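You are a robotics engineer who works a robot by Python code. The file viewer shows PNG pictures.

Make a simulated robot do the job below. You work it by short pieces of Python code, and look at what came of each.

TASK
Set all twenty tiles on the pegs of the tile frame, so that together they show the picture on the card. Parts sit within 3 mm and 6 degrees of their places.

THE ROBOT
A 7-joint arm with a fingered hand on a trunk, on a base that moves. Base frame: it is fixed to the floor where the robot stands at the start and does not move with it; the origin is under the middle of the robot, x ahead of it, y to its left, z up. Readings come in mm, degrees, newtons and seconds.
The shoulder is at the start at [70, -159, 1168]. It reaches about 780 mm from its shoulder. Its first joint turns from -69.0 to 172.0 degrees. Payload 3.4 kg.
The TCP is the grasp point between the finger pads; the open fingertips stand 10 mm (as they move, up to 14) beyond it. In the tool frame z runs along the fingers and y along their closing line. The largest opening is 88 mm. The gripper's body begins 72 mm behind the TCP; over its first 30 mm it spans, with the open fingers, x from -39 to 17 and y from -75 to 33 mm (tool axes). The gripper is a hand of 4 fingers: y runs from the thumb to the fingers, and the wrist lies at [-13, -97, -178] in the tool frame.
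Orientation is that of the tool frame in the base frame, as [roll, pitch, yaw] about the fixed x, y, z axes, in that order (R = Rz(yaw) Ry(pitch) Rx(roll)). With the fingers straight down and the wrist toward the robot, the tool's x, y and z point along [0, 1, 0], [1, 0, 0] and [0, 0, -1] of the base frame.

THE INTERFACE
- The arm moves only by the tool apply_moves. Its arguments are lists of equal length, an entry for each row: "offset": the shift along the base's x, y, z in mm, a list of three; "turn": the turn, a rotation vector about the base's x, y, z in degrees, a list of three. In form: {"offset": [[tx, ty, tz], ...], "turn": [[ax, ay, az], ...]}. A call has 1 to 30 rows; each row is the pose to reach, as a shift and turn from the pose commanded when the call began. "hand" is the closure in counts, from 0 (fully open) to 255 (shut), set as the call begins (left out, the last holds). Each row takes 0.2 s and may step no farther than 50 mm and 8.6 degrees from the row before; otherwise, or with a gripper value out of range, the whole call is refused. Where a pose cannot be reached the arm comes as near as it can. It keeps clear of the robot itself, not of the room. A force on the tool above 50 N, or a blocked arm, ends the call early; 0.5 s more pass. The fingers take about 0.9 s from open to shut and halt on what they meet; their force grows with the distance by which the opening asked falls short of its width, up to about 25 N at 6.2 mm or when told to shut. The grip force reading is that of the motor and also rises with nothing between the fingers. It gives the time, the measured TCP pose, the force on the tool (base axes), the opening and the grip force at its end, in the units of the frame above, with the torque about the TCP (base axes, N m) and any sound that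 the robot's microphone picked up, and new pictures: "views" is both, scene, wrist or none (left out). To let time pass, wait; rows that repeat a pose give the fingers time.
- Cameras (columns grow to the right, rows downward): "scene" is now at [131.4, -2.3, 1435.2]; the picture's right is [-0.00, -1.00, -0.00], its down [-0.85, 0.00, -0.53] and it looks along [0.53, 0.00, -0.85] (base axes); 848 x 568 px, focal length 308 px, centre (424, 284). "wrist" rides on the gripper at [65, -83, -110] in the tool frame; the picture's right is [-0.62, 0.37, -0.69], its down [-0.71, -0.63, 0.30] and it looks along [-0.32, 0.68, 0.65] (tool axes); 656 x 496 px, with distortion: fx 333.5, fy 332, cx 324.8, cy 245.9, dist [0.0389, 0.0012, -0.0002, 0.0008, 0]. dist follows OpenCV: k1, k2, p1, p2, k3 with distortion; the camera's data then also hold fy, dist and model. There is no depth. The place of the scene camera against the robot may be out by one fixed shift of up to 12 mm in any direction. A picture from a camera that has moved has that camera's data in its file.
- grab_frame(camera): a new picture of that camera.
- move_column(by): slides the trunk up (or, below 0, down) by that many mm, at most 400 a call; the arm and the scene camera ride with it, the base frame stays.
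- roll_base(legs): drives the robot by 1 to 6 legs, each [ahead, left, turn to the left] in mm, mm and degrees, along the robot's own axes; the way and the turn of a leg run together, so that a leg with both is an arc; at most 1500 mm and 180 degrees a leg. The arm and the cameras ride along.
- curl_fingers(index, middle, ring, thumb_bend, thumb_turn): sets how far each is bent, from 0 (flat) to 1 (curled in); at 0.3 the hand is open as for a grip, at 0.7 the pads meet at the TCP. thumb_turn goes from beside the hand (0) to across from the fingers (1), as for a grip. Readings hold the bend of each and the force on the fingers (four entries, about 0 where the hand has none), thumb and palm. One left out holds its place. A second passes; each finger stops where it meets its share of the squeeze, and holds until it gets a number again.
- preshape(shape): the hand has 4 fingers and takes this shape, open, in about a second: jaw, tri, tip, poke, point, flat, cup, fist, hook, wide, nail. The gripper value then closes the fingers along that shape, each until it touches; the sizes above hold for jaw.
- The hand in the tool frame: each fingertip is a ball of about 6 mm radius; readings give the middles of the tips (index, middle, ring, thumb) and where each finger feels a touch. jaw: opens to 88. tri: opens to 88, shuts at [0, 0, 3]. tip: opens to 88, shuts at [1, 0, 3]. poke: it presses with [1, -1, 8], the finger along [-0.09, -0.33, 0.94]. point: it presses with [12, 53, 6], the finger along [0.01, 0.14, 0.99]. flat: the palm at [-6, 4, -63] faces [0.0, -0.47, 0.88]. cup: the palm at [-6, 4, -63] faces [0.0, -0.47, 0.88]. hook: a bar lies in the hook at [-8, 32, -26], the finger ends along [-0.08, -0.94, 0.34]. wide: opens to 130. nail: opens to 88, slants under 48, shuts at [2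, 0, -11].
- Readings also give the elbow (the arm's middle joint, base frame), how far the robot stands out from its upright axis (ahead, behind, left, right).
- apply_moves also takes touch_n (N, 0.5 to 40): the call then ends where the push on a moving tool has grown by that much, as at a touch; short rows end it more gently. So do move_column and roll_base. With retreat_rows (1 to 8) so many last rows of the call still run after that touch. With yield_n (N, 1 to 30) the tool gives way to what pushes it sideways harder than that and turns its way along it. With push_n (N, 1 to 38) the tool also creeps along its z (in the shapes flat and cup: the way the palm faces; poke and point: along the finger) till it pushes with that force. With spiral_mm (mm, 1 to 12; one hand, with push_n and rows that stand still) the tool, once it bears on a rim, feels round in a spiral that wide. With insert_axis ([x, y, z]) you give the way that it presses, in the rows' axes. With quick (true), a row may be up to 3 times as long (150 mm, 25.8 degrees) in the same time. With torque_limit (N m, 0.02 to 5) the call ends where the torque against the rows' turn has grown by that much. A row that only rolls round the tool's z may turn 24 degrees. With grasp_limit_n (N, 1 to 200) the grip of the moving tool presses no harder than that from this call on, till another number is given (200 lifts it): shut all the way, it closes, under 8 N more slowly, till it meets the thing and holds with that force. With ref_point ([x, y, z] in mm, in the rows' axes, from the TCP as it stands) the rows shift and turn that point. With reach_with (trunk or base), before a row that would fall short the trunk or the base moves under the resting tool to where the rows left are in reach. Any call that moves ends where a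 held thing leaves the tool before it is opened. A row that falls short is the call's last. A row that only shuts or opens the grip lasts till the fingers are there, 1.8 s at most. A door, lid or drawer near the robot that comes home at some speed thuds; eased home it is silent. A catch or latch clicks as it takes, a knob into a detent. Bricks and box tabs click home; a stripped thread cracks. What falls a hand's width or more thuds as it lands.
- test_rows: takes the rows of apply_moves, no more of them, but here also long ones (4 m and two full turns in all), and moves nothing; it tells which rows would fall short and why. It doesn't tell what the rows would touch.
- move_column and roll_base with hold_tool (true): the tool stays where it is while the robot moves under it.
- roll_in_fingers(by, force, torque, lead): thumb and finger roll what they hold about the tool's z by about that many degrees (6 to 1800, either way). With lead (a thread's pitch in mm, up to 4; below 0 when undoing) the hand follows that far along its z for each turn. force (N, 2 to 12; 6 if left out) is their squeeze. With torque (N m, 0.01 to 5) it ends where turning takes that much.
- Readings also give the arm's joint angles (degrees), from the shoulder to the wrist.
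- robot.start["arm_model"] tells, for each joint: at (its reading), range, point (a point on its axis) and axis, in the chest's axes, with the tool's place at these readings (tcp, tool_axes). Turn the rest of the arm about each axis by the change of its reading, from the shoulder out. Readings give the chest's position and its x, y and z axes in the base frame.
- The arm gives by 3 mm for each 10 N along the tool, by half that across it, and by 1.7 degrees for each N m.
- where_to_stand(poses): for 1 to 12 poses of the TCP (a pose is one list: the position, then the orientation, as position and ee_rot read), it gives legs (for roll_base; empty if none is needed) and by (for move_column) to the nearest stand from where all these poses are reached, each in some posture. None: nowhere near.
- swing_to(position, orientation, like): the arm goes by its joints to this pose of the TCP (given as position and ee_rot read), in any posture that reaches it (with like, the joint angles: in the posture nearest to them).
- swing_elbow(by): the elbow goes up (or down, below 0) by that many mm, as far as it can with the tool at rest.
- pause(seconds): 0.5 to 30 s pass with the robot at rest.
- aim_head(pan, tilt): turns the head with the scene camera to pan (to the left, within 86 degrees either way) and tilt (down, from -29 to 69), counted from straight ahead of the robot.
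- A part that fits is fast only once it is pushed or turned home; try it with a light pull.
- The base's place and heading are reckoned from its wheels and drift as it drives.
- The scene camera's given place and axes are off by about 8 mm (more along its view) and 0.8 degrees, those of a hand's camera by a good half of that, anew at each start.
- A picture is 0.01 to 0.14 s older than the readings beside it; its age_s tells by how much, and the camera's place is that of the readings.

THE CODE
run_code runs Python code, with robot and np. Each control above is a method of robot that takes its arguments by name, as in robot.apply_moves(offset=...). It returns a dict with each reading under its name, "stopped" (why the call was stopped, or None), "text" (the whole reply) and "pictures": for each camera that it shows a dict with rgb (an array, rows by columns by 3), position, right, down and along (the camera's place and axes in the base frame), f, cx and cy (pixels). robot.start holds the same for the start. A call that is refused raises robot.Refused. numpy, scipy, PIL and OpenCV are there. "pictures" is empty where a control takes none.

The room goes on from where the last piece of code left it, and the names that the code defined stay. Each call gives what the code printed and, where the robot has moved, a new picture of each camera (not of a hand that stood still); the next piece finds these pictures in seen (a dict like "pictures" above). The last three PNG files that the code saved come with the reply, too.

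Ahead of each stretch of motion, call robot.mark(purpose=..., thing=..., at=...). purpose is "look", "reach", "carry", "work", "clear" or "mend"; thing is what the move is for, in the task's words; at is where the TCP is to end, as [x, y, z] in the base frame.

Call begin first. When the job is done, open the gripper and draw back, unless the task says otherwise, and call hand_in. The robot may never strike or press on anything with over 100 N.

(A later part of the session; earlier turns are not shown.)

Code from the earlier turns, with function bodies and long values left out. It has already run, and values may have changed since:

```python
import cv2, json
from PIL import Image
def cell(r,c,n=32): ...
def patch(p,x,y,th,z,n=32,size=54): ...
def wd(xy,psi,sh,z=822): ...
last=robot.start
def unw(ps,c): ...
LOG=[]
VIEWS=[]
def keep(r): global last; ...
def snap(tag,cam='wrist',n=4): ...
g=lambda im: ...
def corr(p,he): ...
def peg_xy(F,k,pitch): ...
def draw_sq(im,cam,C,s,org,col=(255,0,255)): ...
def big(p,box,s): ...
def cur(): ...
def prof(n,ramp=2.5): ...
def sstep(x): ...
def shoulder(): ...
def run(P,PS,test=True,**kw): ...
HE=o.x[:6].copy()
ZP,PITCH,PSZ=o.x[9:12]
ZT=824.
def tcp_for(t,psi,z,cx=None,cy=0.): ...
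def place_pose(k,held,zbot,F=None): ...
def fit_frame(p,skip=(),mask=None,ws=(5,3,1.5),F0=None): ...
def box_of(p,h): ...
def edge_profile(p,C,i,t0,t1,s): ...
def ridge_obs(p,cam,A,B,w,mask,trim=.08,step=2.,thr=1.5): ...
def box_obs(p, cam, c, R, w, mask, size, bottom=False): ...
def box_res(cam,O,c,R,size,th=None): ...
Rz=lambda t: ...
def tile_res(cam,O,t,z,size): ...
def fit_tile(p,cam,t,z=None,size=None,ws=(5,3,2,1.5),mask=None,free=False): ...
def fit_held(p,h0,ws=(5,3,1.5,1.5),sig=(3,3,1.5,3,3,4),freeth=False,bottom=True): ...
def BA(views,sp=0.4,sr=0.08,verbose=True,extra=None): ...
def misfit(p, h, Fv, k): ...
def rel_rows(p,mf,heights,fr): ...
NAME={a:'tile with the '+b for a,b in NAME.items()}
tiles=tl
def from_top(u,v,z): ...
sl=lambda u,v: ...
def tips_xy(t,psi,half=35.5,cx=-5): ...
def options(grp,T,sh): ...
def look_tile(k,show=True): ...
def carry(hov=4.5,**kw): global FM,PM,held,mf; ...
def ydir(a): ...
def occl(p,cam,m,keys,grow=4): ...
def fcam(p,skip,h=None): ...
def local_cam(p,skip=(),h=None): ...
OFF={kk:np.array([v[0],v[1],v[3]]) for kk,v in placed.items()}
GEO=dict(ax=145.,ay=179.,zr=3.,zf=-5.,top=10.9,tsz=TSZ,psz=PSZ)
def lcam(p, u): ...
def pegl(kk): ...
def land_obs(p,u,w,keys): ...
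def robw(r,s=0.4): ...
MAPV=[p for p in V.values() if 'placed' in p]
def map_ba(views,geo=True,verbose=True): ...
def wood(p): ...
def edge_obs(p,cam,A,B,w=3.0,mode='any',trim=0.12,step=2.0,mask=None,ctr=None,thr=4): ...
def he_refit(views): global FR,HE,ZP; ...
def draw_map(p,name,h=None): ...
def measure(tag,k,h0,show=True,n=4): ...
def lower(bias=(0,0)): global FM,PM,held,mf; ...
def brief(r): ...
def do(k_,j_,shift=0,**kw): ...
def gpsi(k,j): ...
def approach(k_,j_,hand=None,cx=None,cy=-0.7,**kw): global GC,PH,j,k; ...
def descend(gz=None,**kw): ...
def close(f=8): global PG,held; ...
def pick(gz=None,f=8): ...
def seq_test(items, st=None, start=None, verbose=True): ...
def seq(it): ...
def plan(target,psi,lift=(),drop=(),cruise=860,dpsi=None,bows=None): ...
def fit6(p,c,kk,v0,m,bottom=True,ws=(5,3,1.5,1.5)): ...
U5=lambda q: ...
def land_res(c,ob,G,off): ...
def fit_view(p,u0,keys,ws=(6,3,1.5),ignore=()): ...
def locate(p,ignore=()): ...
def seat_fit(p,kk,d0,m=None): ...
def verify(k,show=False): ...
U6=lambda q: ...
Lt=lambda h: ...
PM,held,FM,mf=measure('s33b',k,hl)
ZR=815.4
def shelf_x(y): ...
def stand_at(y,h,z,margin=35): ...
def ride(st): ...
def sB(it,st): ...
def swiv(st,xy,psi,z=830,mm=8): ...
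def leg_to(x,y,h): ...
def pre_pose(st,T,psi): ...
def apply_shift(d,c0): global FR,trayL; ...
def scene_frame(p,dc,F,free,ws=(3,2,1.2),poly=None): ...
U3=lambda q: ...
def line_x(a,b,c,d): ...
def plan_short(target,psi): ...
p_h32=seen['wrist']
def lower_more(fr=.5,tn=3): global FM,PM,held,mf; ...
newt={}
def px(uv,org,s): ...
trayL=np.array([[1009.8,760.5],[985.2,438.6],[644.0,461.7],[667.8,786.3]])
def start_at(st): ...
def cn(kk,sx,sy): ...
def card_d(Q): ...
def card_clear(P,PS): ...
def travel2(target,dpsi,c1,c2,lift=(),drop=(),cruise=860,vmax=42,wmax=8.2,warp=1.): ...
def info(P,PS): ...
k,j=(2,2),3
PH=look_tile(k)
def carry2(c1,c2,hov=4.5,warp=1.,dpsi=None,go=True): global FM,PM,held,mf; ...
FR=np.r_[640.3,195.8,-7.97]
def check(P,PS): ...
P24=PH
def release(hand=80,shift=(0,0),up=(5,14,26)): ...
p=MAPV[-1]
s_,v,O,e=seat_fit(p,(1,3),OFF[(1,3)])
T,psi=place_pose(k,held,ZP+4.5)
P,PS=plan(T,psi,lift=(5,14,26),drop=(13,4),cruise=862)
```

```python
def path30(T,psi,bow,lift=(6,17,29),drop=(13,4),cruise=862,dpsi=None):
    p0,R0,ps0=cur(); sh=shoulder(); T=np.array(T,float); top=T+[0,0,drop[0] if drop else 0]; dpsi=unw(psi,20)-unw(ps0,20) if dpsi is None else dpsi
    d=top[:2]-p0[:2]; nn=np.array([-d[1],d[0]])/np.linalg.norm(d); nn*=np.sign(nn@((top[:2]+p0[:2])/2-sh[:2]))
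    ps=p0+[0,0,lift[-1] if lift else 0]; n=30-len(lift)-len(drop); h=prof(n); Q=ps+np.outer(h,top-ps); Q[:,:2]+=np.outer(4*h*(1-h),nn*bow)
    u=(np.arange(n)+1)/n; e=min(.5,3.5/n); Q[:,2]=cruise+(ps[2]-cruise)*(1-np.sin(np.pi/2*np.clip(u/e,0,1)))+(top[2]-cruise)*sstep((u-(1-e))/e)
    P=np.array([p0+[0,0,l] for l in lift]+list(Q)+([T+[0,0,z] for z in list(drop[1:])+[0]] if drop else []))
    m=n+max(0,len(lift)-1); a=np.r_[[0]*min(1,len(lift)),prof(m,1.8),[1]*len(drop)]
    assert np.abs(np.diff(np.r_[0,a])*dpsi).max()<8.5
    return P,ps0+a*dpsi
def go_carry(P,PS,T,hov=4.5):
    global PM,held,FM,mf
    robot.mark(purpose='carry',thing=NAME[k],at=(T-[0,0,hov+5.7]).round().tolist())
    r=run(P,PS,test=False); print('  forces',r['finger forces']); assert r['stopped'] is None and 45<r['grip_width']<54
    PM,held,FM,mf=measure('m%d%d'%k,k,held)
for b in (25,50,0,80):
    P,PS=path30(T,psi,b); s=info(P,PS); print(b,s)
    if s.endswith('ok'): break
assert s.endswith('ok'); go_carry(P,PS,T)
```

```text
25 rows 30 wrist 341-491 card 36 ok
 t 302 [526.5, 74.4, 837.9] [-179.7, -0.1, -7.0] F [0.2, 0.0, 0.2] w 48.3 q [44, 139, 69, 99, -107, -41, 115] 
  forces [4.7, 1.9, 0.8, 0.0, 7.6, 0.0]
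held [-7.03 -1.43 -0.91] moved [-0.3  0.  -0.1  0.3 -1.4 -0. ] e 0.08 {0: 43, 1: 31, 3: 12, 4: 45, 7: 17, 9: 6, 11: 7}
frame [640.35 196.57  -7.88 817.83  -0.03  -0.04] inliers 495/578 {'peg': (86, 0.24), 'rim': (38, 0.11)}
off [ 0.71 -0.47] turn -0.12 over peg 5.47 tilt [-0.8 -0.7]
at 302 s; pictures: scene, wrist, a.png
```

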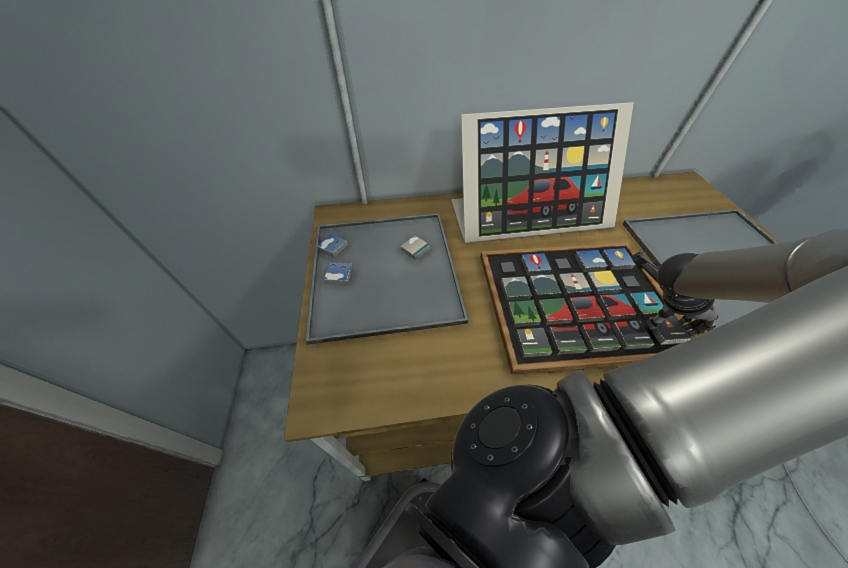

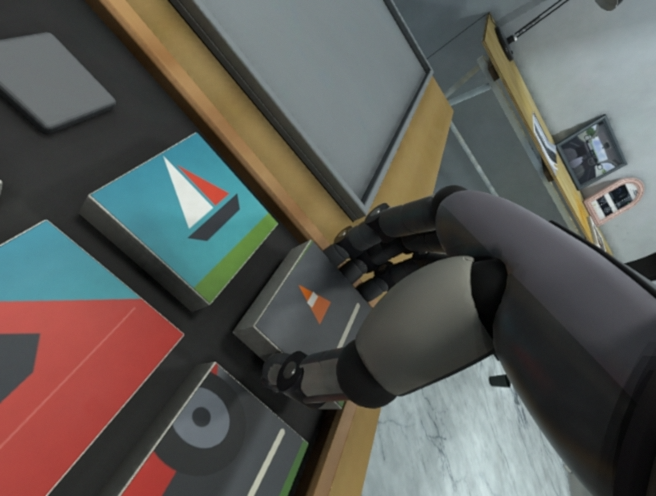

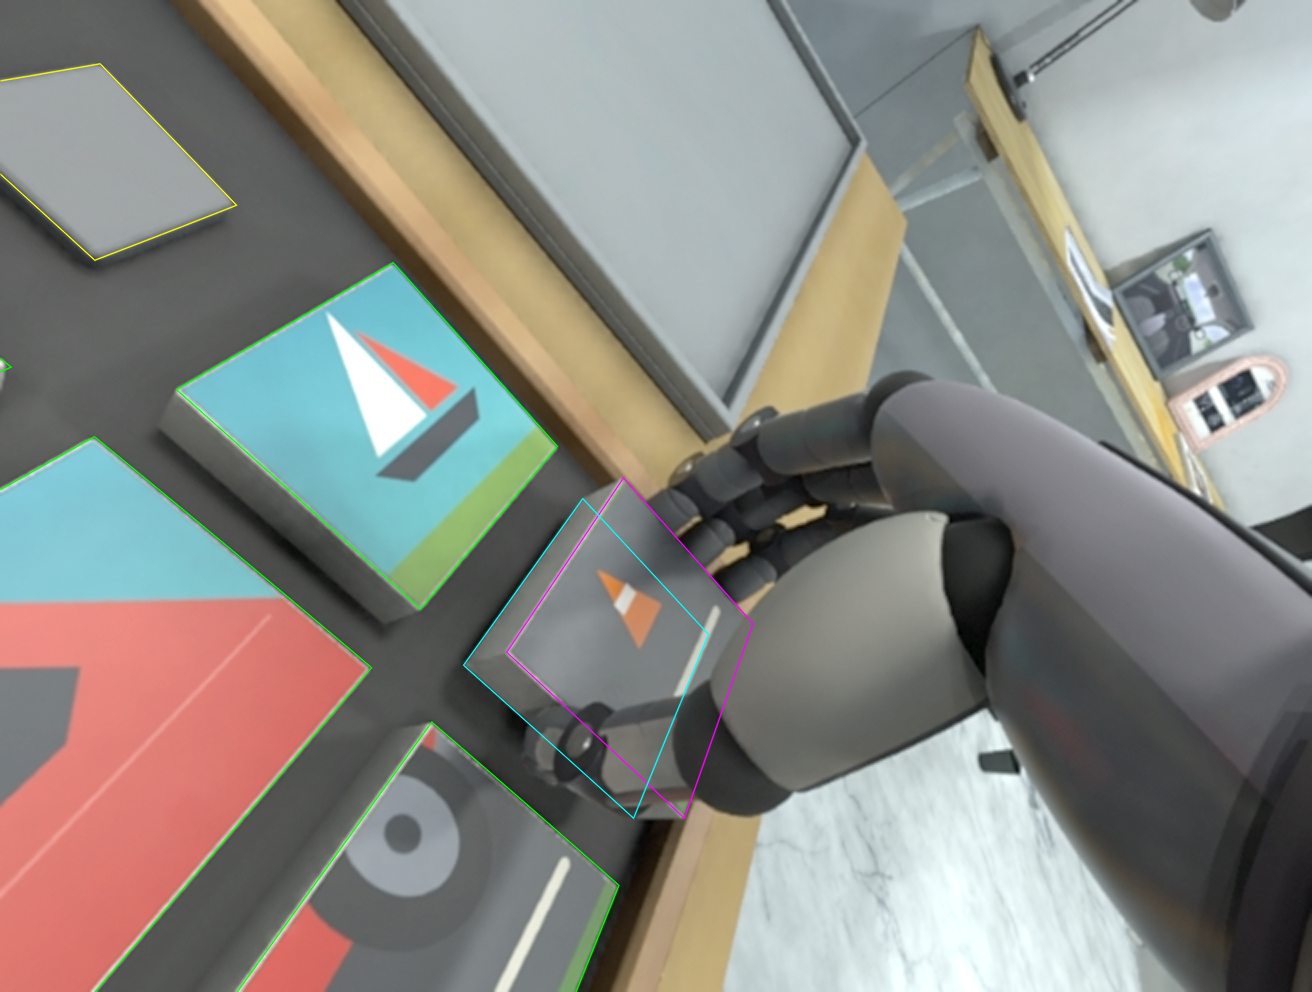

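```python
lower()
assert mf[2]<-4.8
release(hand=94, shift=ydir(0.2)); verify(k)
print(seq([((1,4),3),((0,2),3),((0,0),0)]))
```

```text
t 305 [527.2, 75.1, 827.1] [179.5, -0.8, -7.3] F [-1.3, -0.3, 1.2] w 48.3 q [45, 137, 68, 99, -110, -41, 120] STOP stopped in row 9: the force on the tool changed by as much a
  forces [4.8, 2.1, 0.7, 0.0, 7.6, 0.1] [[3.8, 26.1, 2.9], [-8.3, 25.7, 3.2], [-23.3, 24.9, -0.8], [-0.1, -27.8, 1.8]]
held [-7.44 -0.97 -0.73] moved [-0.4  0.5  0.2 -0.3  0.3 -0.2] e 0.05 {0: 43, 1: 33, 3: 11, 4: 3, 7: 14}
frame [639.83 196.09  -7.92 817.7   -0.04  -0.06] inliers 466/543 {'peg': (81, 0.27), 'rim': (29, 0.07)}
off [-0.38 -0.16] turn -0.07 over peg -5.73 tilt [0.4 0.1]
 t 306 [527.4, 74.8, 826.9] [179.5, -0.8, -7.3] F [0.1, -0.8, 0.5] w 55.0 q [45, 137, 68, 99, -110, -41, 120] 
  tips y [33.4, 32.6, 33.4, -35.1] forces [0.0, 0.1, 0.1, 0.1, 0.8, 0.0] [None, None, None, [0.0, -41.9, -0.6]]
 t 307 [527.4, 73.9, 854.1] [179.5, -0.9, -7.3] F [-0.8, 0.9, 0.1] w 55.7 q [43, 141, 71, 101, -107, -42, 116] 
frame [640.66 196.19  -7.99 818.28  -0.05   0.05] inliers 421/578 {'peg': (86, 0.23), 'rim': (83, 0.41), (2, 4): (195, 0.26)}
SEATED (3, 4) dx dy top turn [ 0.49  0.2  10.67  0.06] e 0.05 98
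ok
at 307 s; pictures: scene, wrist, a.png
```

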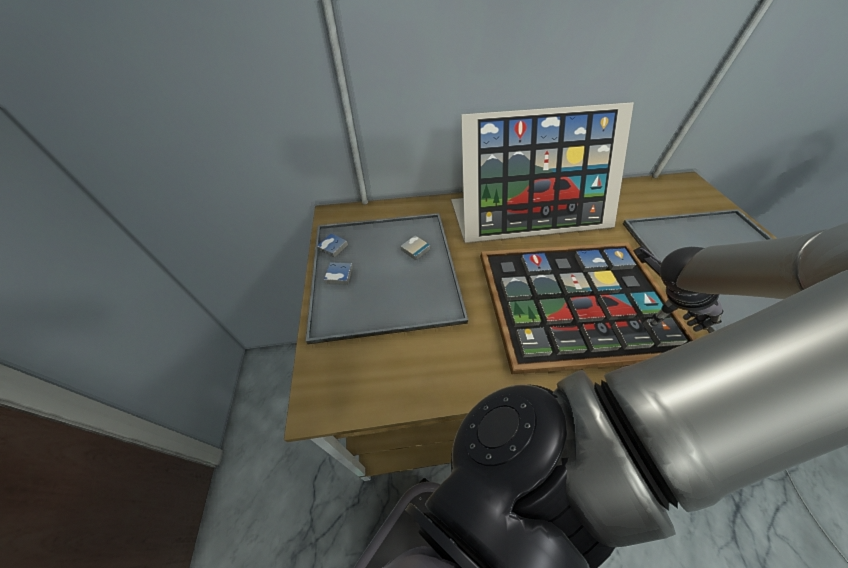

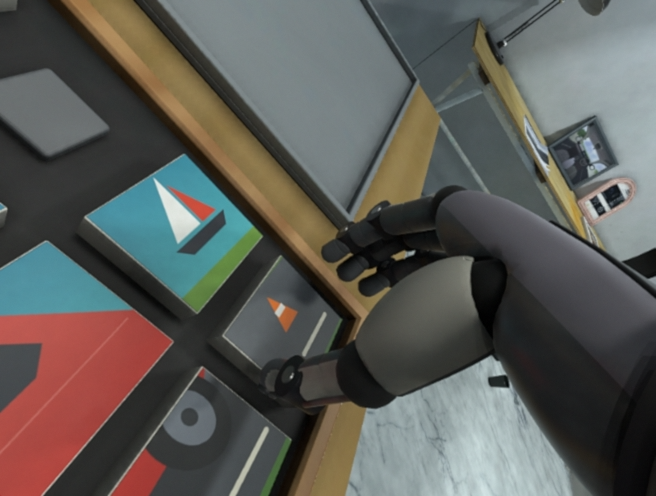

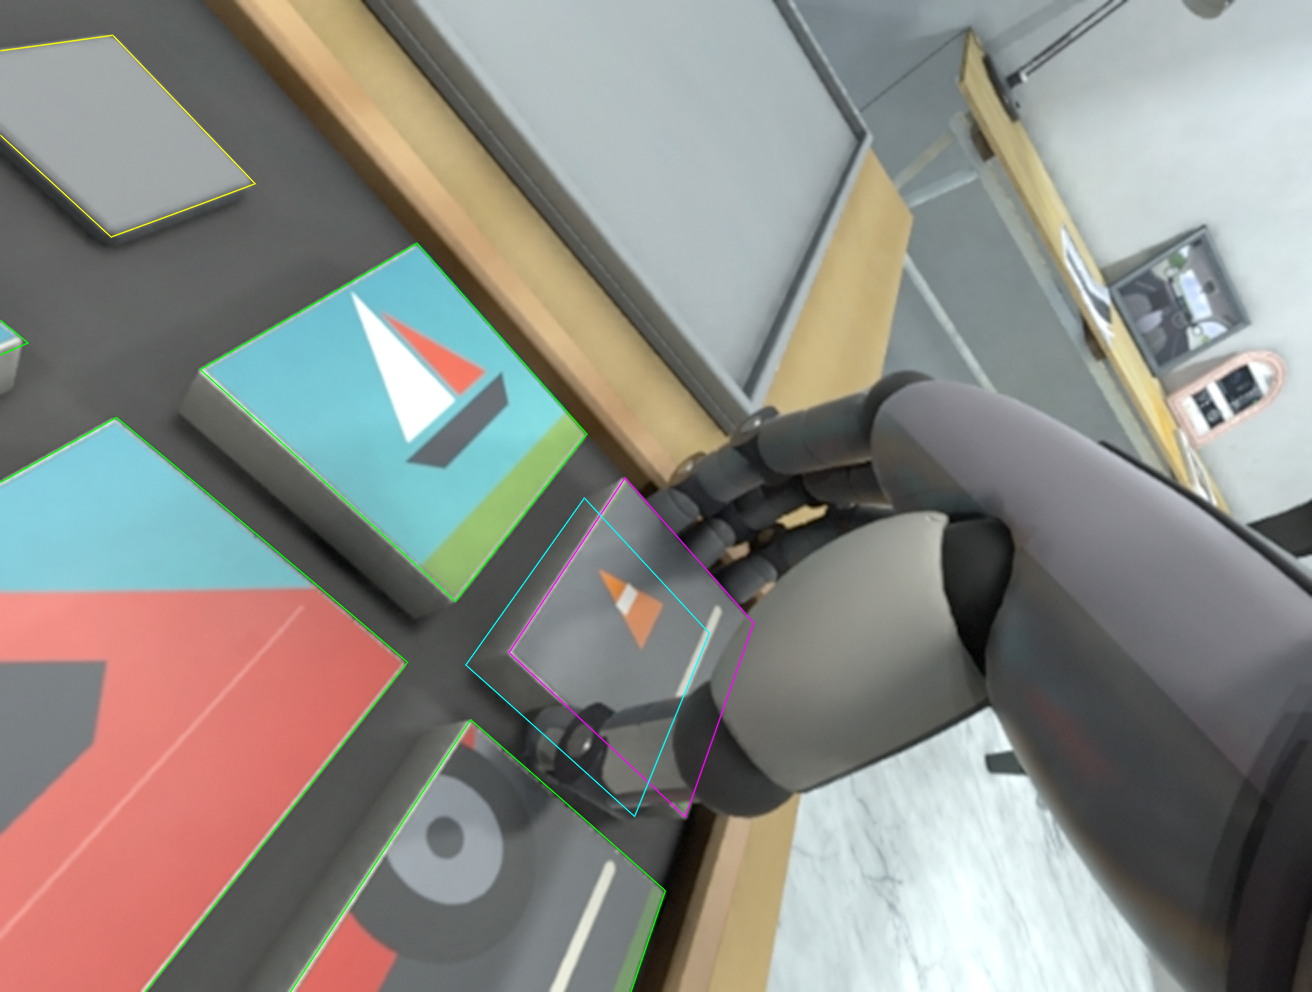

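```python
p=MAPV[-1]; u=locate(p,ignore=[(3,3)]); s_,v,O,e=seat_fit(p,(3,3),OFF[(3,3)]); print('(3,3)',v.round(2),round(e,2),OFF[(3,3)].round(2))
approach((1,4),3,bows=(0,-25,25,-50,50,80))
```

```text
frame [640.64 196.13  -7.99 818.17  -0.01   0.06] inliers 410/552 {'peg': (87, 0.28), 'rim': (84, 0.45)}
(3,3) [-0.32  0.59 11.09  0.08] 0.07 [-0.35  0.42 -0.23]
path rows 17 bow -50 wrist 316-492 turn 42
 t 312 [883.1, 523.9, 846.5] [180.0, 0.1, 34.6] F [0.7, -0.1, 0.6] w 59.6 q [59, 67, 119, 74, -138, -93, 99] 
tile (1, 4) [879.  520.7  34.3] moved [ 1.6 -0.3 -0.2] [7, 39, 9, 14] e 0.09
at 312 s; pictures: scene, wrist, h.png
```

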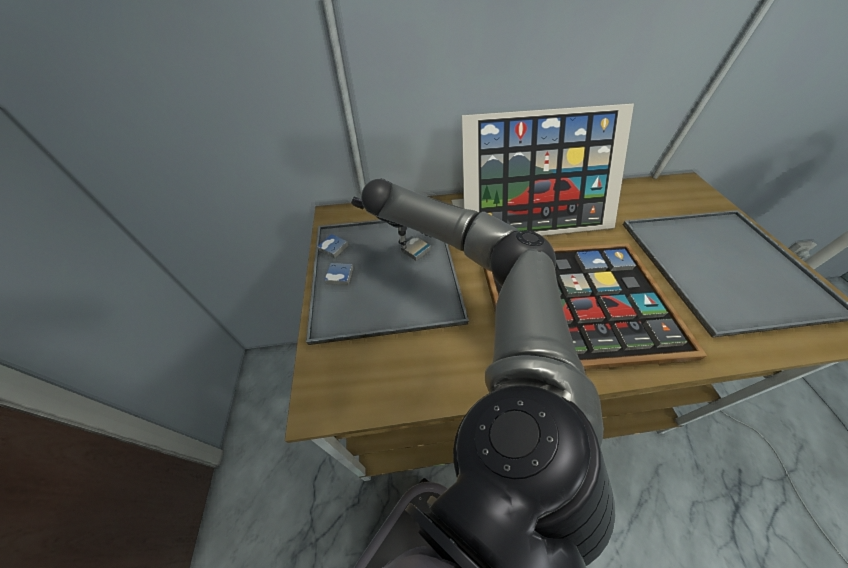

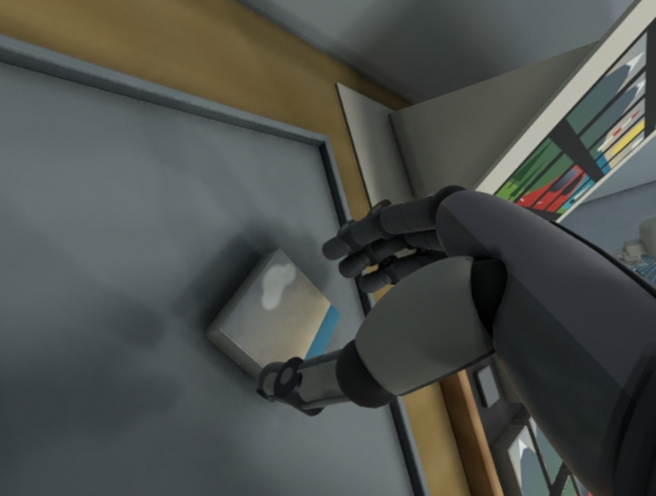

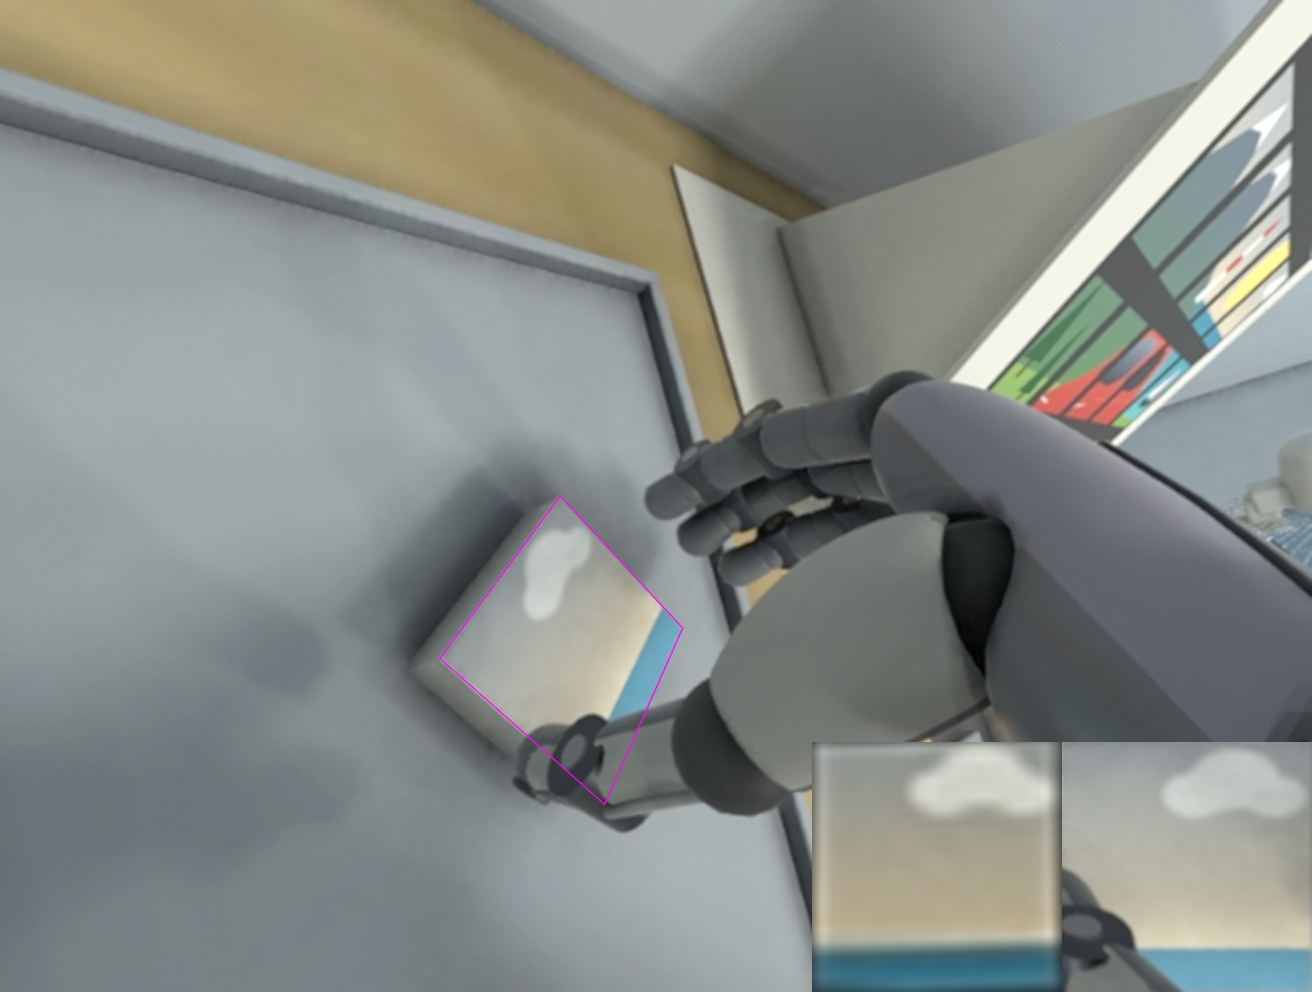

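```python
pick(gz=0.5)
carry(bows=(-50,-80,-25,0))
```

```text
t 313 [881.7, 521.5, 821.4] [180.0, 0.1, 34.6] F [0.7, -0.3, -0.1] w 59.6 q [57, 66, 118, 73, -138, -90, 101] 
 t 314 [881.7, 521.6, 821.4] [180.0, 0.1, 34.6] F [-0.1, -0.3, -0.8] w 49.5 q [57, 66, 118, 73, -138, -90, 101] 
  tips [[4.8, 30.7, 2.9], [-8.7, 30.8, 2.8], [-23.6, 30.2, 0.3], [0.0, -32.0, 3.0]] forces [4.0, 2.2, 1.4, 0.1, 7.4, 0.0] touch [[4.2, 26.3, 3.4], [-9.9, 26.4, 3.1], [-22.7, 26.2, 0.0], [-0.6, -28.3, 3.2]]
in hand [-4.03 -0.61 -1.08] [-0.5  0.1 -0.   0.1  0.3  1.6] e 0.06 {0: 31, 1: 41, 3: 8}
path rows 22 bow -80 wrist 354-505 turn -41
 t 320 [659.5, 57.8, 838.1] [179.9, -0.1, -6.4] F [1.3, -0.4, -0.6] w 49.2 q [56, 119, 78, 70, -100, -56, 100] 
  forces [4.2, 2.2, 1.1, 0.0, 7.7, 0.0]
held [-3.79 -0.57 -0.91] moved [ 0.2  0.   0.2  0.6 -0.3 -0.1] e 0.05 {0: 11, 1: 41, 4: 44, 7: 21, 9: 6, 11: 3}
frame [640.68 196.11  -7.84 818.06  -0.08  -0.2 ] inliers 438/591 {'rim': (37, 0.14), (1, 3): (67, 0.51)}
off [-1.33 -0.99] turn 0.28 over peg 5.12 tilt [-0.5  0.5]
at 320 s; pictures: scene, wrist, a.png
```

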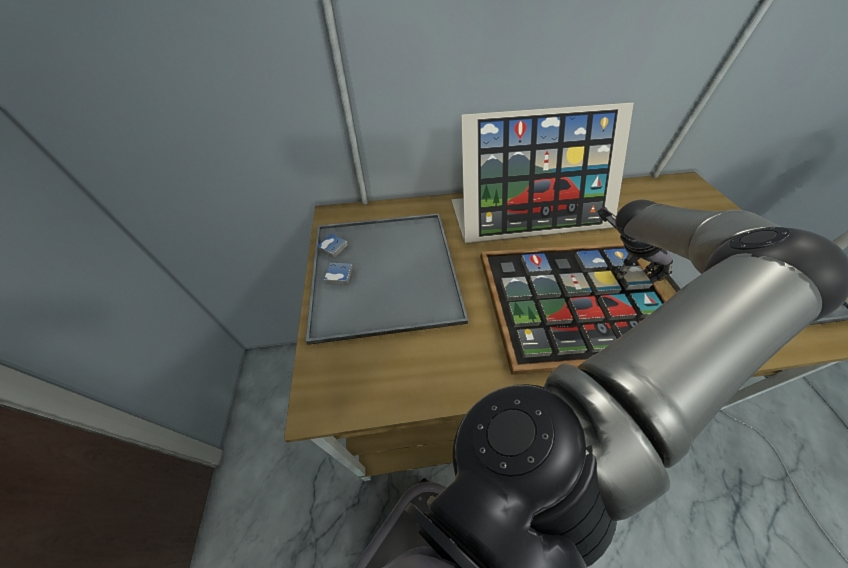

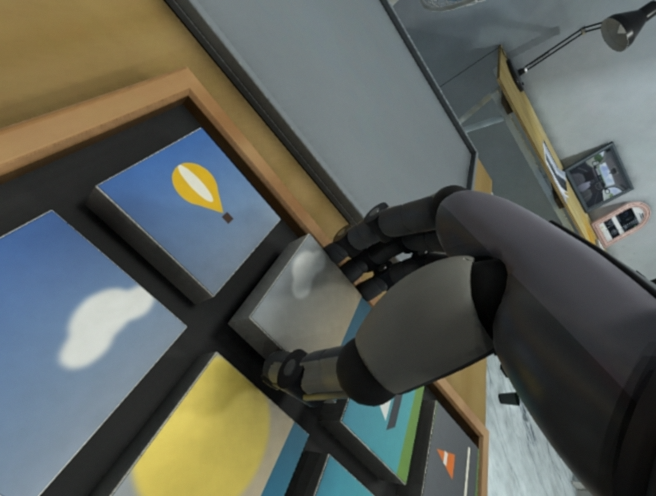

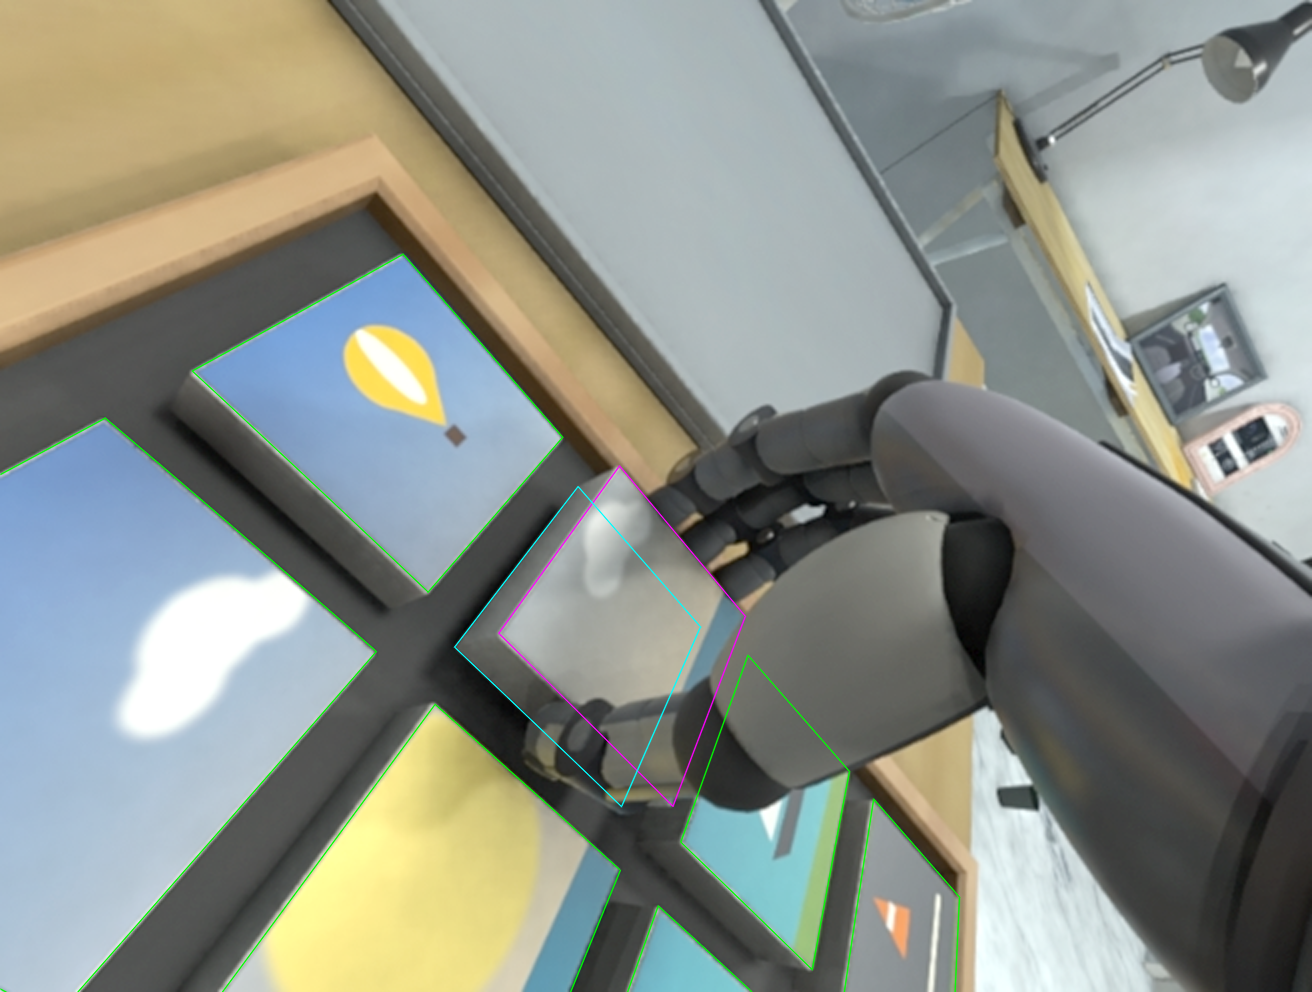

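```python
lower()
assert mf[2]<-4.8
release(hand=96, shift=ydir(0.6)); verify(k)
for L_ in LOG:
    t=L_.get('touch')
    if t:
        for i,c in enumerate(t[:4]):
            if c and abs(c[1])>abs(L_['fingertips'][i][1])+1: print(L_['time'],i,'touch',c,'tip',L_['fingertips'][i],'F',L_['finger forces'],'w',L_['grip_width'],'z',L_['position'][2])
```

```text
t 322 [659.4, 55.2, 826.7] [179.6, 0.0, -6.0] F [-0.3, 1.1, 1.5] w 49.2 q [56, 118, 76, 70, -100, -55, 101] STOP stopped in row 9: the force on the tool changed by as much a
  forces [4.2, 2.2, 1.1, 0.0, 7.8, 0.0] [[4.3, 25.8, 3.9], [-8.6, 25.9, 2.2], [-23.4, 26.0, -0.8], [-0.8, -28.0, 3.1]]
held [-5.52 -0.19 -0.19] moved [-1.7  0.4  0.7 -0.9  0.6 -0.6] e 0.10 {0: 12, 1: 41, 7: 14, 11: 4}
frame [640.51 195.79  -7.96 817.73  -0.08  -0.15] inliers 448/576 {'rim': (38, 0.13), (1, 3): (56, 0.46), (2, 4): (72, 0.28)}
off [0.89 0.56] turn -0.82 over peg -5.86 tilt [0.8 0.9]
 t 323 [658.6, 53.3, 828.2] [179.6, 0.0, -5.9] F [-0.3, 0.9, 0.2] w 54.4 q [56, 118, 76, 69, -100, -55, 101] 
  tips y [32.7, 32.5, 33.1, -34.8] forces [0.0, 0.0, 0.1, 0.1, 0.2, 0.0] None
 t 324 [658.6, 55.5, 853.2] [179.6, 0.0, -5.9] F [0.0, -0.4, 0.7] w 54.8 q [55, 120, 80, 71, -100, -58, 99] 
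frame [640.24 196.23  -7.93 817.87   0.02  -0.12] inliers 416/516 {'rim': (52, 0.19), (1, 3): (39, 0.48), (2, 3): (20, 0.51), (2, 4): (61, 0.4)}
SEATED (1, 4) dx dy top turn [ 0.61 -0.76 10.93 -0.12] e 0.05 46
269.8 3 touch [1.0, -41.2, -3.4] tip [0.4, -34.6, 3.1] F [0.0, 0.0, 0.1, 0.0, 1.0, 0.0] w 54.3 z 823.5
305.7 3 touch [0.0, -41.9, -0.6] tip [0.0, -35.1, 2.6] F [0.0, 0.1, 0.1, 0.1, 0.8, 0.0] w 55.0 z 826.9
at 324 s; pictures: scene, wrist, a.png
```

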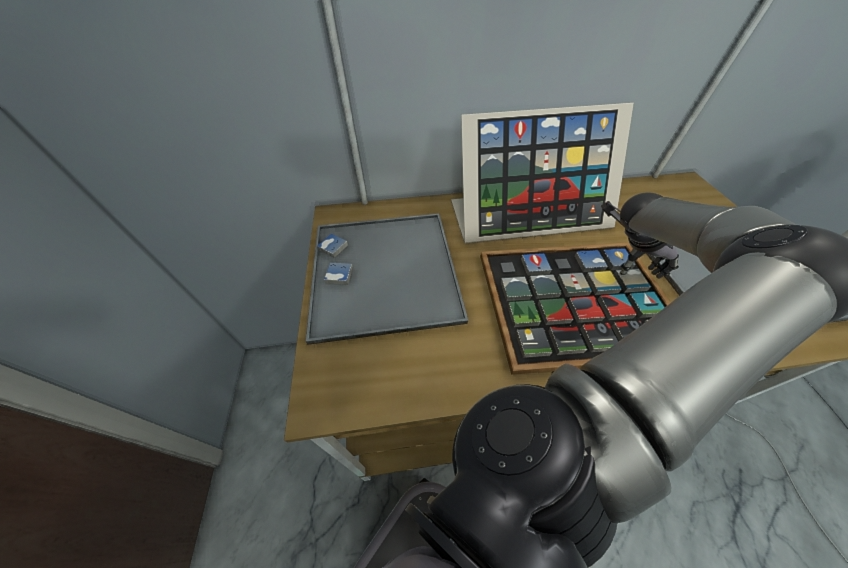

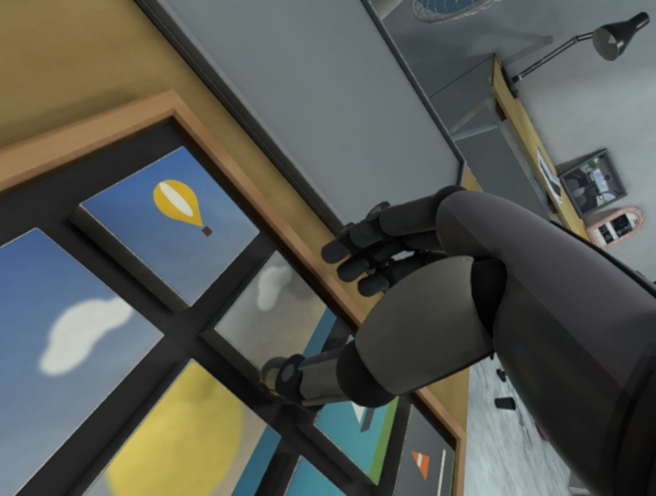

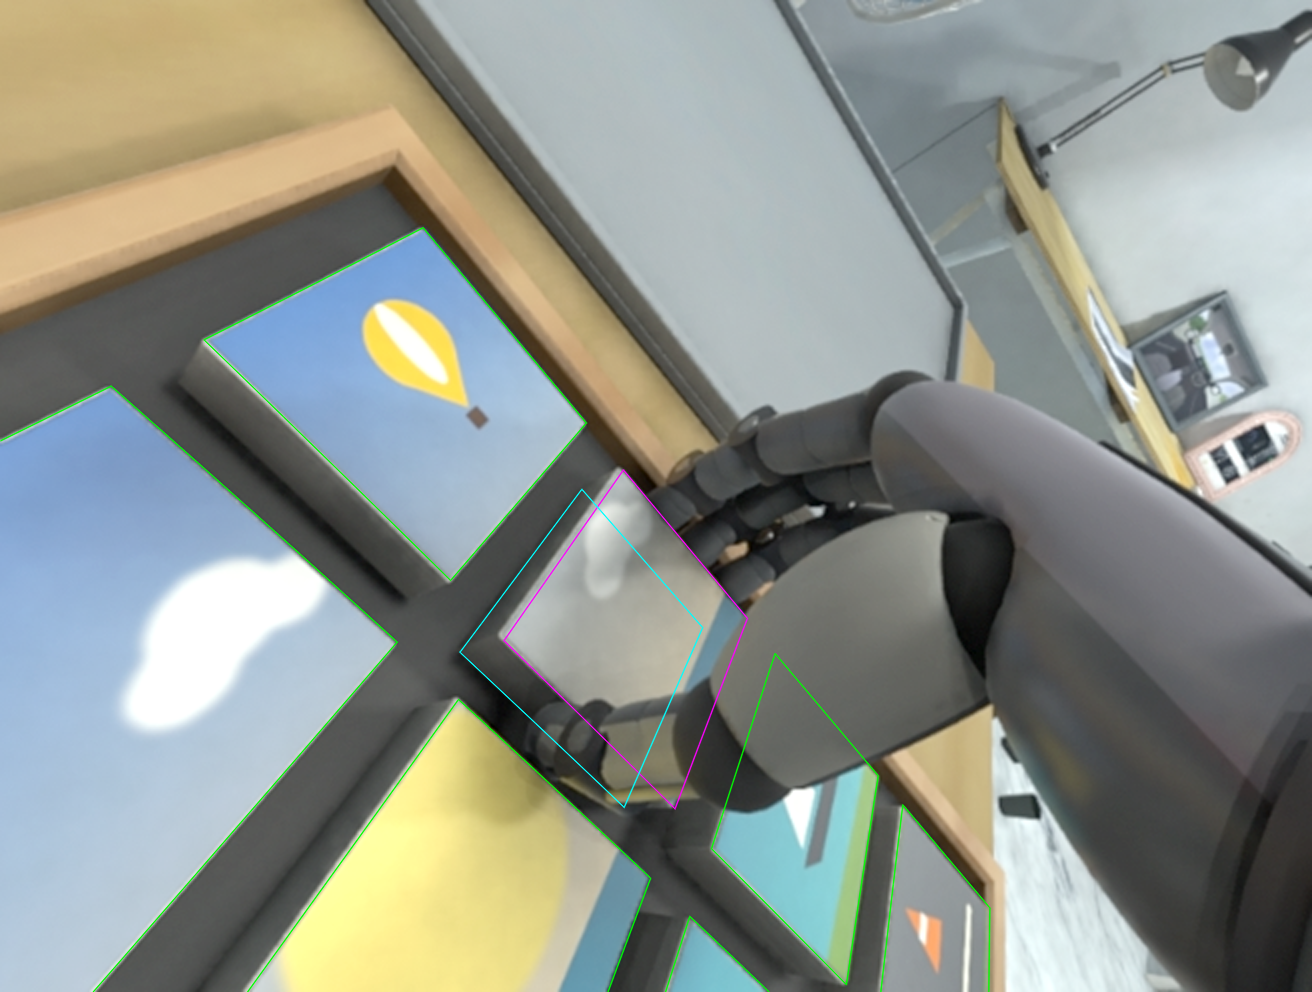

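```python
for L_ in LOG:
    f=L_['finger forces']
    if L_['grip_width']>51.5 and max(f[:3])>0.25: print(L_['time'],'open',L_['grip_width'],f,L_.get('touch'),L_['fingertips'],L_['position'])
print()
for L_ in LOG:
    f=L_['finger forces']
    if L_['grip_width']<51.5 and L_['stopped'] and L_.get('touch'): print(L_['time'],L_['position'][2],L_['contact_force'],f[:5],[c[1:] if c else None for c in L_['touch'][:4]])
sh=shoulder(); options([(0,2),(0,0)],trayL,sh)
for jj in range(4): 
    ps=gpsi((0,2),jj); print(jj,round(ps),round(wd(tcp_for(tiles[(0,2)],ps,0)[:2],ps,sh)),round(wd(peg_xy(FR,(0,2),68),FR[2]+2+90*jj,sh,828)))
```

```text
15.9 open 65.4 [0.0, 0.7, 0.0, 0.0, 0.0, 0.0] [None, [-8.0, 39.6, 9.8], None, None] [[4.8, 39.2, 3.3], [-9.4, 38.6, 3.0], [-23.1, 39.6, 0.8], [0.5, -40.0, 1.9]] [792.7, -129.0, 816.6]
176.2 open 53.9 [0.3, 0.2, 0.1, 0.1, 0.4, 0.0] [None, None, None, [-0.3, -30.8, 3.6]] [[4.7, 28.7, 3.7], [-9.5, 28.2, 3.7], [-21.1, 29.2, -0.2], [0.2, -35.9, 3.2]] [527.4, 137.9, 851.5]
179.1 open 52.3 [1.5, 0.9, 1.0, 0.1, 2.1, 0.1] [[5.4, 22.4, 2.7], [-9.9, 22.5, 2.9], [-22.7, 22.8, 0.3], [0.0, -31.7, 3.0]] [[4.2, 26.9, 2.7], [-9.1, 27.1, 3.0], [-22.5, 26.7, -0.2], [-0.1, -35.1, 3.2]] [524.1, 138.7, 824.7]

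27.4 823.2 [-1.0, 1.3, 0.0] [4.4, 2.4, 1.0, 0.0, 7.4] [[26.8, 2.9], [26.4, 3.3], [25.9, -0.1], [-28.1, 2.1]]
42.4 828.1 [0.2, 1.1, 1.4] [3.9, 2.6, 1.4, 0.1, 7.6] [[26.0, 4.6], [24.1, 2.8], [25.2, -0.4], [-27.3, 1.6]]
59.1 827.7 [0.6, 0.4, 1.9] [3.5, 2.5, 2.0, 0.0, 7.8] [[27.1, 4.4], [26.0, 3.4], [26.2, -0.6], [-27.2, 3.2]]
76.8 826.0 [0.2, 2.1, 0.1] [3.6, 2.7, 1.3, 0.0, 7.5] [[27.0, 2.6], [26.5, 2.9], [26.1, -0.2], [-27.3, 3.4]]
91.8 824.4 [0.1, 1.6, 0.7] [3.9, 2.1, 1.6, 0.0, 7.8] [[25.9, 3.7], [25.2, 2.6], [24.8, 0.5], [-28.0, 1.6]]
109.8 827.2 [1.1, -1.3, 1.0] [4.1, 2.5, 1.7, 0.0, 7.5] [[26.9, 3.4], [25.7, 2.6], [26.3, 0.2], [-26.9, 2.7]]
128.7 829.4 [1.2, 2.5, 1.2] [4.9, 1.4, 2.2, 0.0, 7.5] [[25.2, 3.1], [24.8, 3.8], [24.7, 1.3], [-29.4, 2.1]]
144.7 826.2 [-0.2, 0.1, 1.2] [5.0, 2.0, 1.1, 0.0, 8.0] [[26.6, 3.0], [26.3, 3.2], [25.7, 0.2], [-27.2, 3.7]]
160.2 828.6 [-0.4, 0.1, 0.0] [4.5, 3.8, 1.2, 0.0, 7.3] [[26.0, 3.5], [29.9, 2.4], [25.2, 0.9], [-28.5, 3.3]]
174.8 826.3 [-2.1, -0.3, 2.4] [3.9, 2.0, 0.7, 0.1, 7.6] [[24.4, 4.5], [22.7, 2.5], [22.4, 0.0], [-31.2, 3.3]]
197.2 826.6 [-0.8, 0.3, -0.1] [3.9, 2.0, 1.8, 0.0, 7.6] [[25.4, 3.1], [24.8, 3.2], [24.3, 0.0], [-28.1, 1.8]]
212.9 826.2 [-1.5, 0.4, -0.6] [3.9, 2.5, 1.2, 0.1, 7.5] [[27.3, 4.4], [26.6, 4.3], [25.7, 0.6], [-27.3, 3.2]]
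229.4 829.5 [0.5, 0.2, -0.5] [3.8, 2.5, 1.4, 0.0, 7.6] [[26.9, 3.3], [26.1, 1.3], [25.0, 0.1], [-28.1, 1.9]]
231.0 826.9 [0.2, 0.5, 1.2] [4.1, 2.1, 1.4, 0.1, 7.0] [[27.1, 3.2], [25.6, 2.5], [26.6, 0.2], [-27.2, 2.7]]
251.3 826.8 [-0.9, -0.2, 0.0] [4.2, 2.2, 1.3, 0.0, 7.7] [[27.3, 3.6], [25.9, 3.1], [25.9, -0.4], [-27.0, 2.4]]
286.4 826.9 [-0.3, -0.9, 0.6] [4.0, 2.2, 1.1, 0.0, 8.0] [[25.7, 3.2], [25.3, 3.0], [26.0, -0.2], [-28.1, 1.9]]
304.9 827.1 [-1.3, -0.3, 1.2] [4.8, 2.1, 0.7, 0.0, 7.6] [[26.1, 2.9], [25.7, 3.2], [24.9, -0.8], [-27.8, 1.8]]
322.2 826.7 [-0.3, 1.1, 1.5] [4.2, 2.2, 1.1, 0.0, 7.8] [[25.8, 3.9], [25.9, 2.2], [26.0, -0.8], [-28.0, 3.1]]
(0, 2) [833. 718. 163.]
    j 3 psi   73 -> -98 reach 502 491 rim [14. 17. 20. 84.] {}
(0, 0) [934. 729.  47.]
    j 0 psi   47 ->  -8 reach 565 405 rim [-1.  7. 16. 57.] {}
0 163 625 479
1 -107 599 614
2 -17 465 620
3 73 498 487
at 324 s; pictures: none, as the robot has not moved
```

```python
tiles[(0,2)]=newt[(0,2)]
print(seq([((0,0),0),((0,2),3)])); print(seq([((0,2),3),((0,0),0)]))
kk=(0,0); psi=gpsi(kk,0); T=tcp_for(tiles[kk],psi,ZT+23,0.5,-0.4)
for b in (0,-25,-50,-80,-110):
    try:
        P,PS=plan(T,psi,bows=(b,)); P2=np.vstack([P,T-[0,0,12],T-[0,0,25]]); print(b,info(P2,np.r_[PS,PS[-1],PS[-1]]))
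    except RuntimeError as e: print(e)
im=np.hstack([cell(0,0,250),g(patch(corr(P24,HE),*tiles[(0,0)],ZT,250,53.4).clip(0,255)),cell(0,2,250),g(patch(corr(p_h32 if False else VIEWS[[v['tag'] for v in VIEWS].index('h32')],HE),*(tiles[(0,2)]-[1.6,0.7,0]),ZT,250,53.4).clip(0,255))])
Image.fromarray(im).save('a.png')
```

```text
ok
ok
b0 card 6; 
path rows 20 bow -25 wrist 365-562 turn 142
-25 rows 22 wrist 365-566 card 30 ok
path rows 21 bow -50 wrist 341-562 turn 142
-50 rows 23 wrist 341-566 card 51 ok
path rows 22 bow -80 wrist 311-562 turn 142
-80 rows 24 wrist 311-566 card 82 ok
b-110 d 282-562; 
Traceback (most recent call last):
  File "code119", line 9, in <module>
    Image.fromarray(im).save('a.png')
    ~~~~~~~~~~~~~~~^^^^
TypeError: Cannot handle this data type: (1, 1, 3), <f4
at 324 s; pictures: scene, wrist
```

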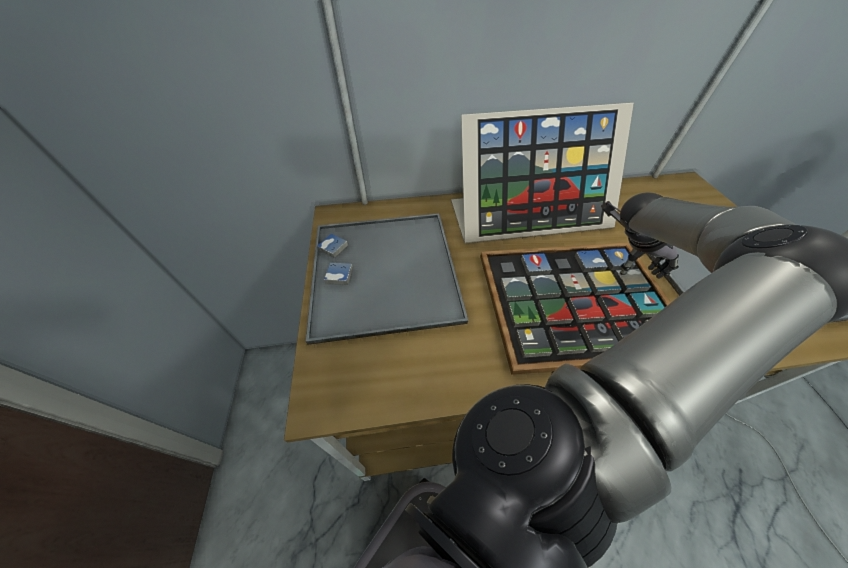

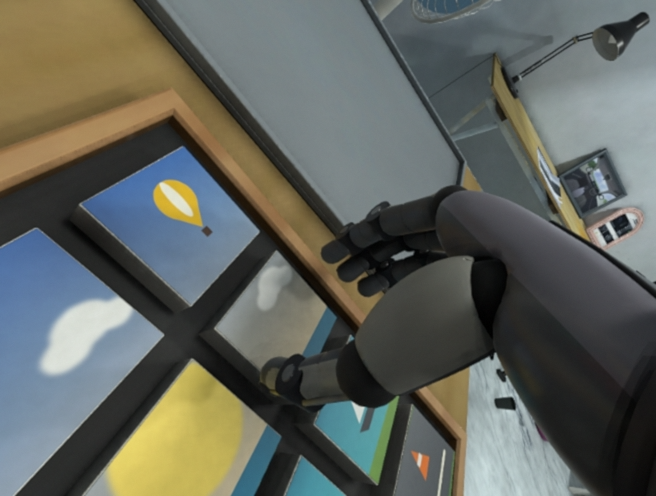

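```python
sc=snap('cardB2','scene',n=8)
cr=cv2.resize(np.ascontiguousarray(g(sc['rgb'])[112:156,474:620]),None,fx=8,fy=8,interpolation=cv2.INTER_CUBIC)
out=np.zeros((250+cr.shape[0],max(1000,cr.shape[1]),3),np.uint8); out[:250,:1000]=im.clip(0,255); out[250:,:cr.shape[1]]=cr
Image.fromarray(out).save('a.png')
```

```text
at 324 s; pictures: a.png
```

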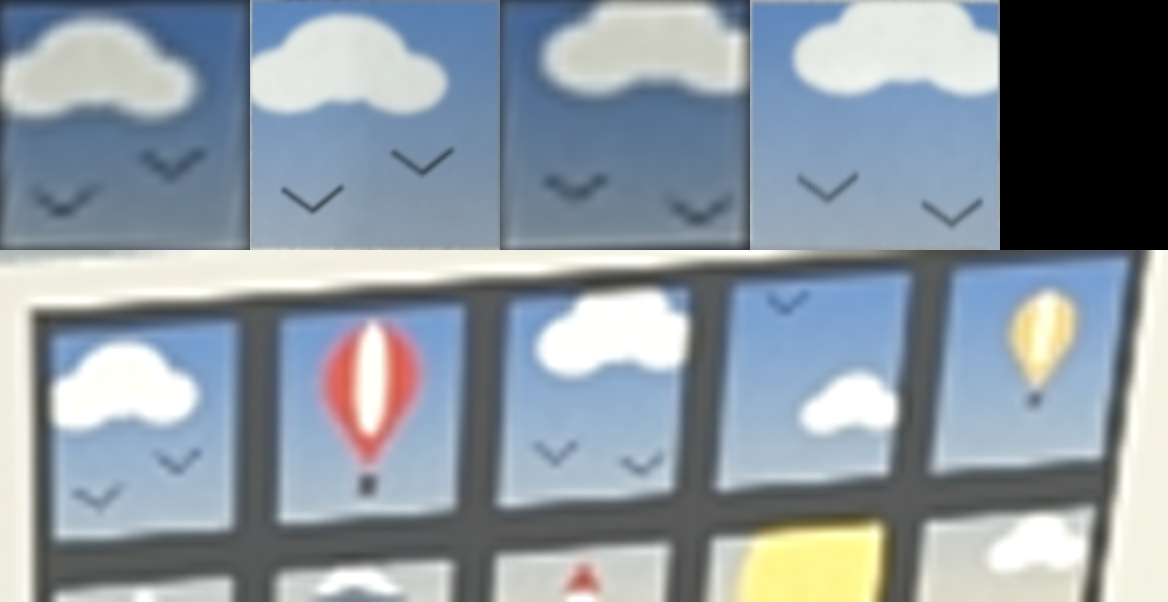

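```python
approach((0,0),0,hand=88,cx=0.5,cy=-0.4,bows=(-50,))
cam=corr(PH,HE); print(last['fingertips'],last['chest position'])
im=big(PH,(150,180,420,420),4); draw_sq(im,cam,np.c_[np.linspace(trayL[0],trayL[3],12),[ZR]*12],4,np.array((150,180)),(0,255,0)); Image.fromarray(im).save('a.png')
```

```text
path rows 21 bow -50 wrist 341-562 turn 142
 t 329 [936.8, 730.5, 846.7] [179.7, 0.1, 136.4] F [0.1, 0.7, 0.1] w 57.6 q [70, 44, 120, 39, -99, -53, -20] 
tile (0, 0) [933.9 727.9  46.6] moved [-0.6 -1.3  0.1] [40, 10, 21, 34] e 0.06
[[4.5, 35.4, 3.5], [-9.2, 35.5, 2.9], [-22.5, 35.1, -0.2], [0.1, -35.1, 2.5]] [182.6, 610.8, 1102.4]
at 329 s; pictures: scene, wrist, h.png, a.png
```

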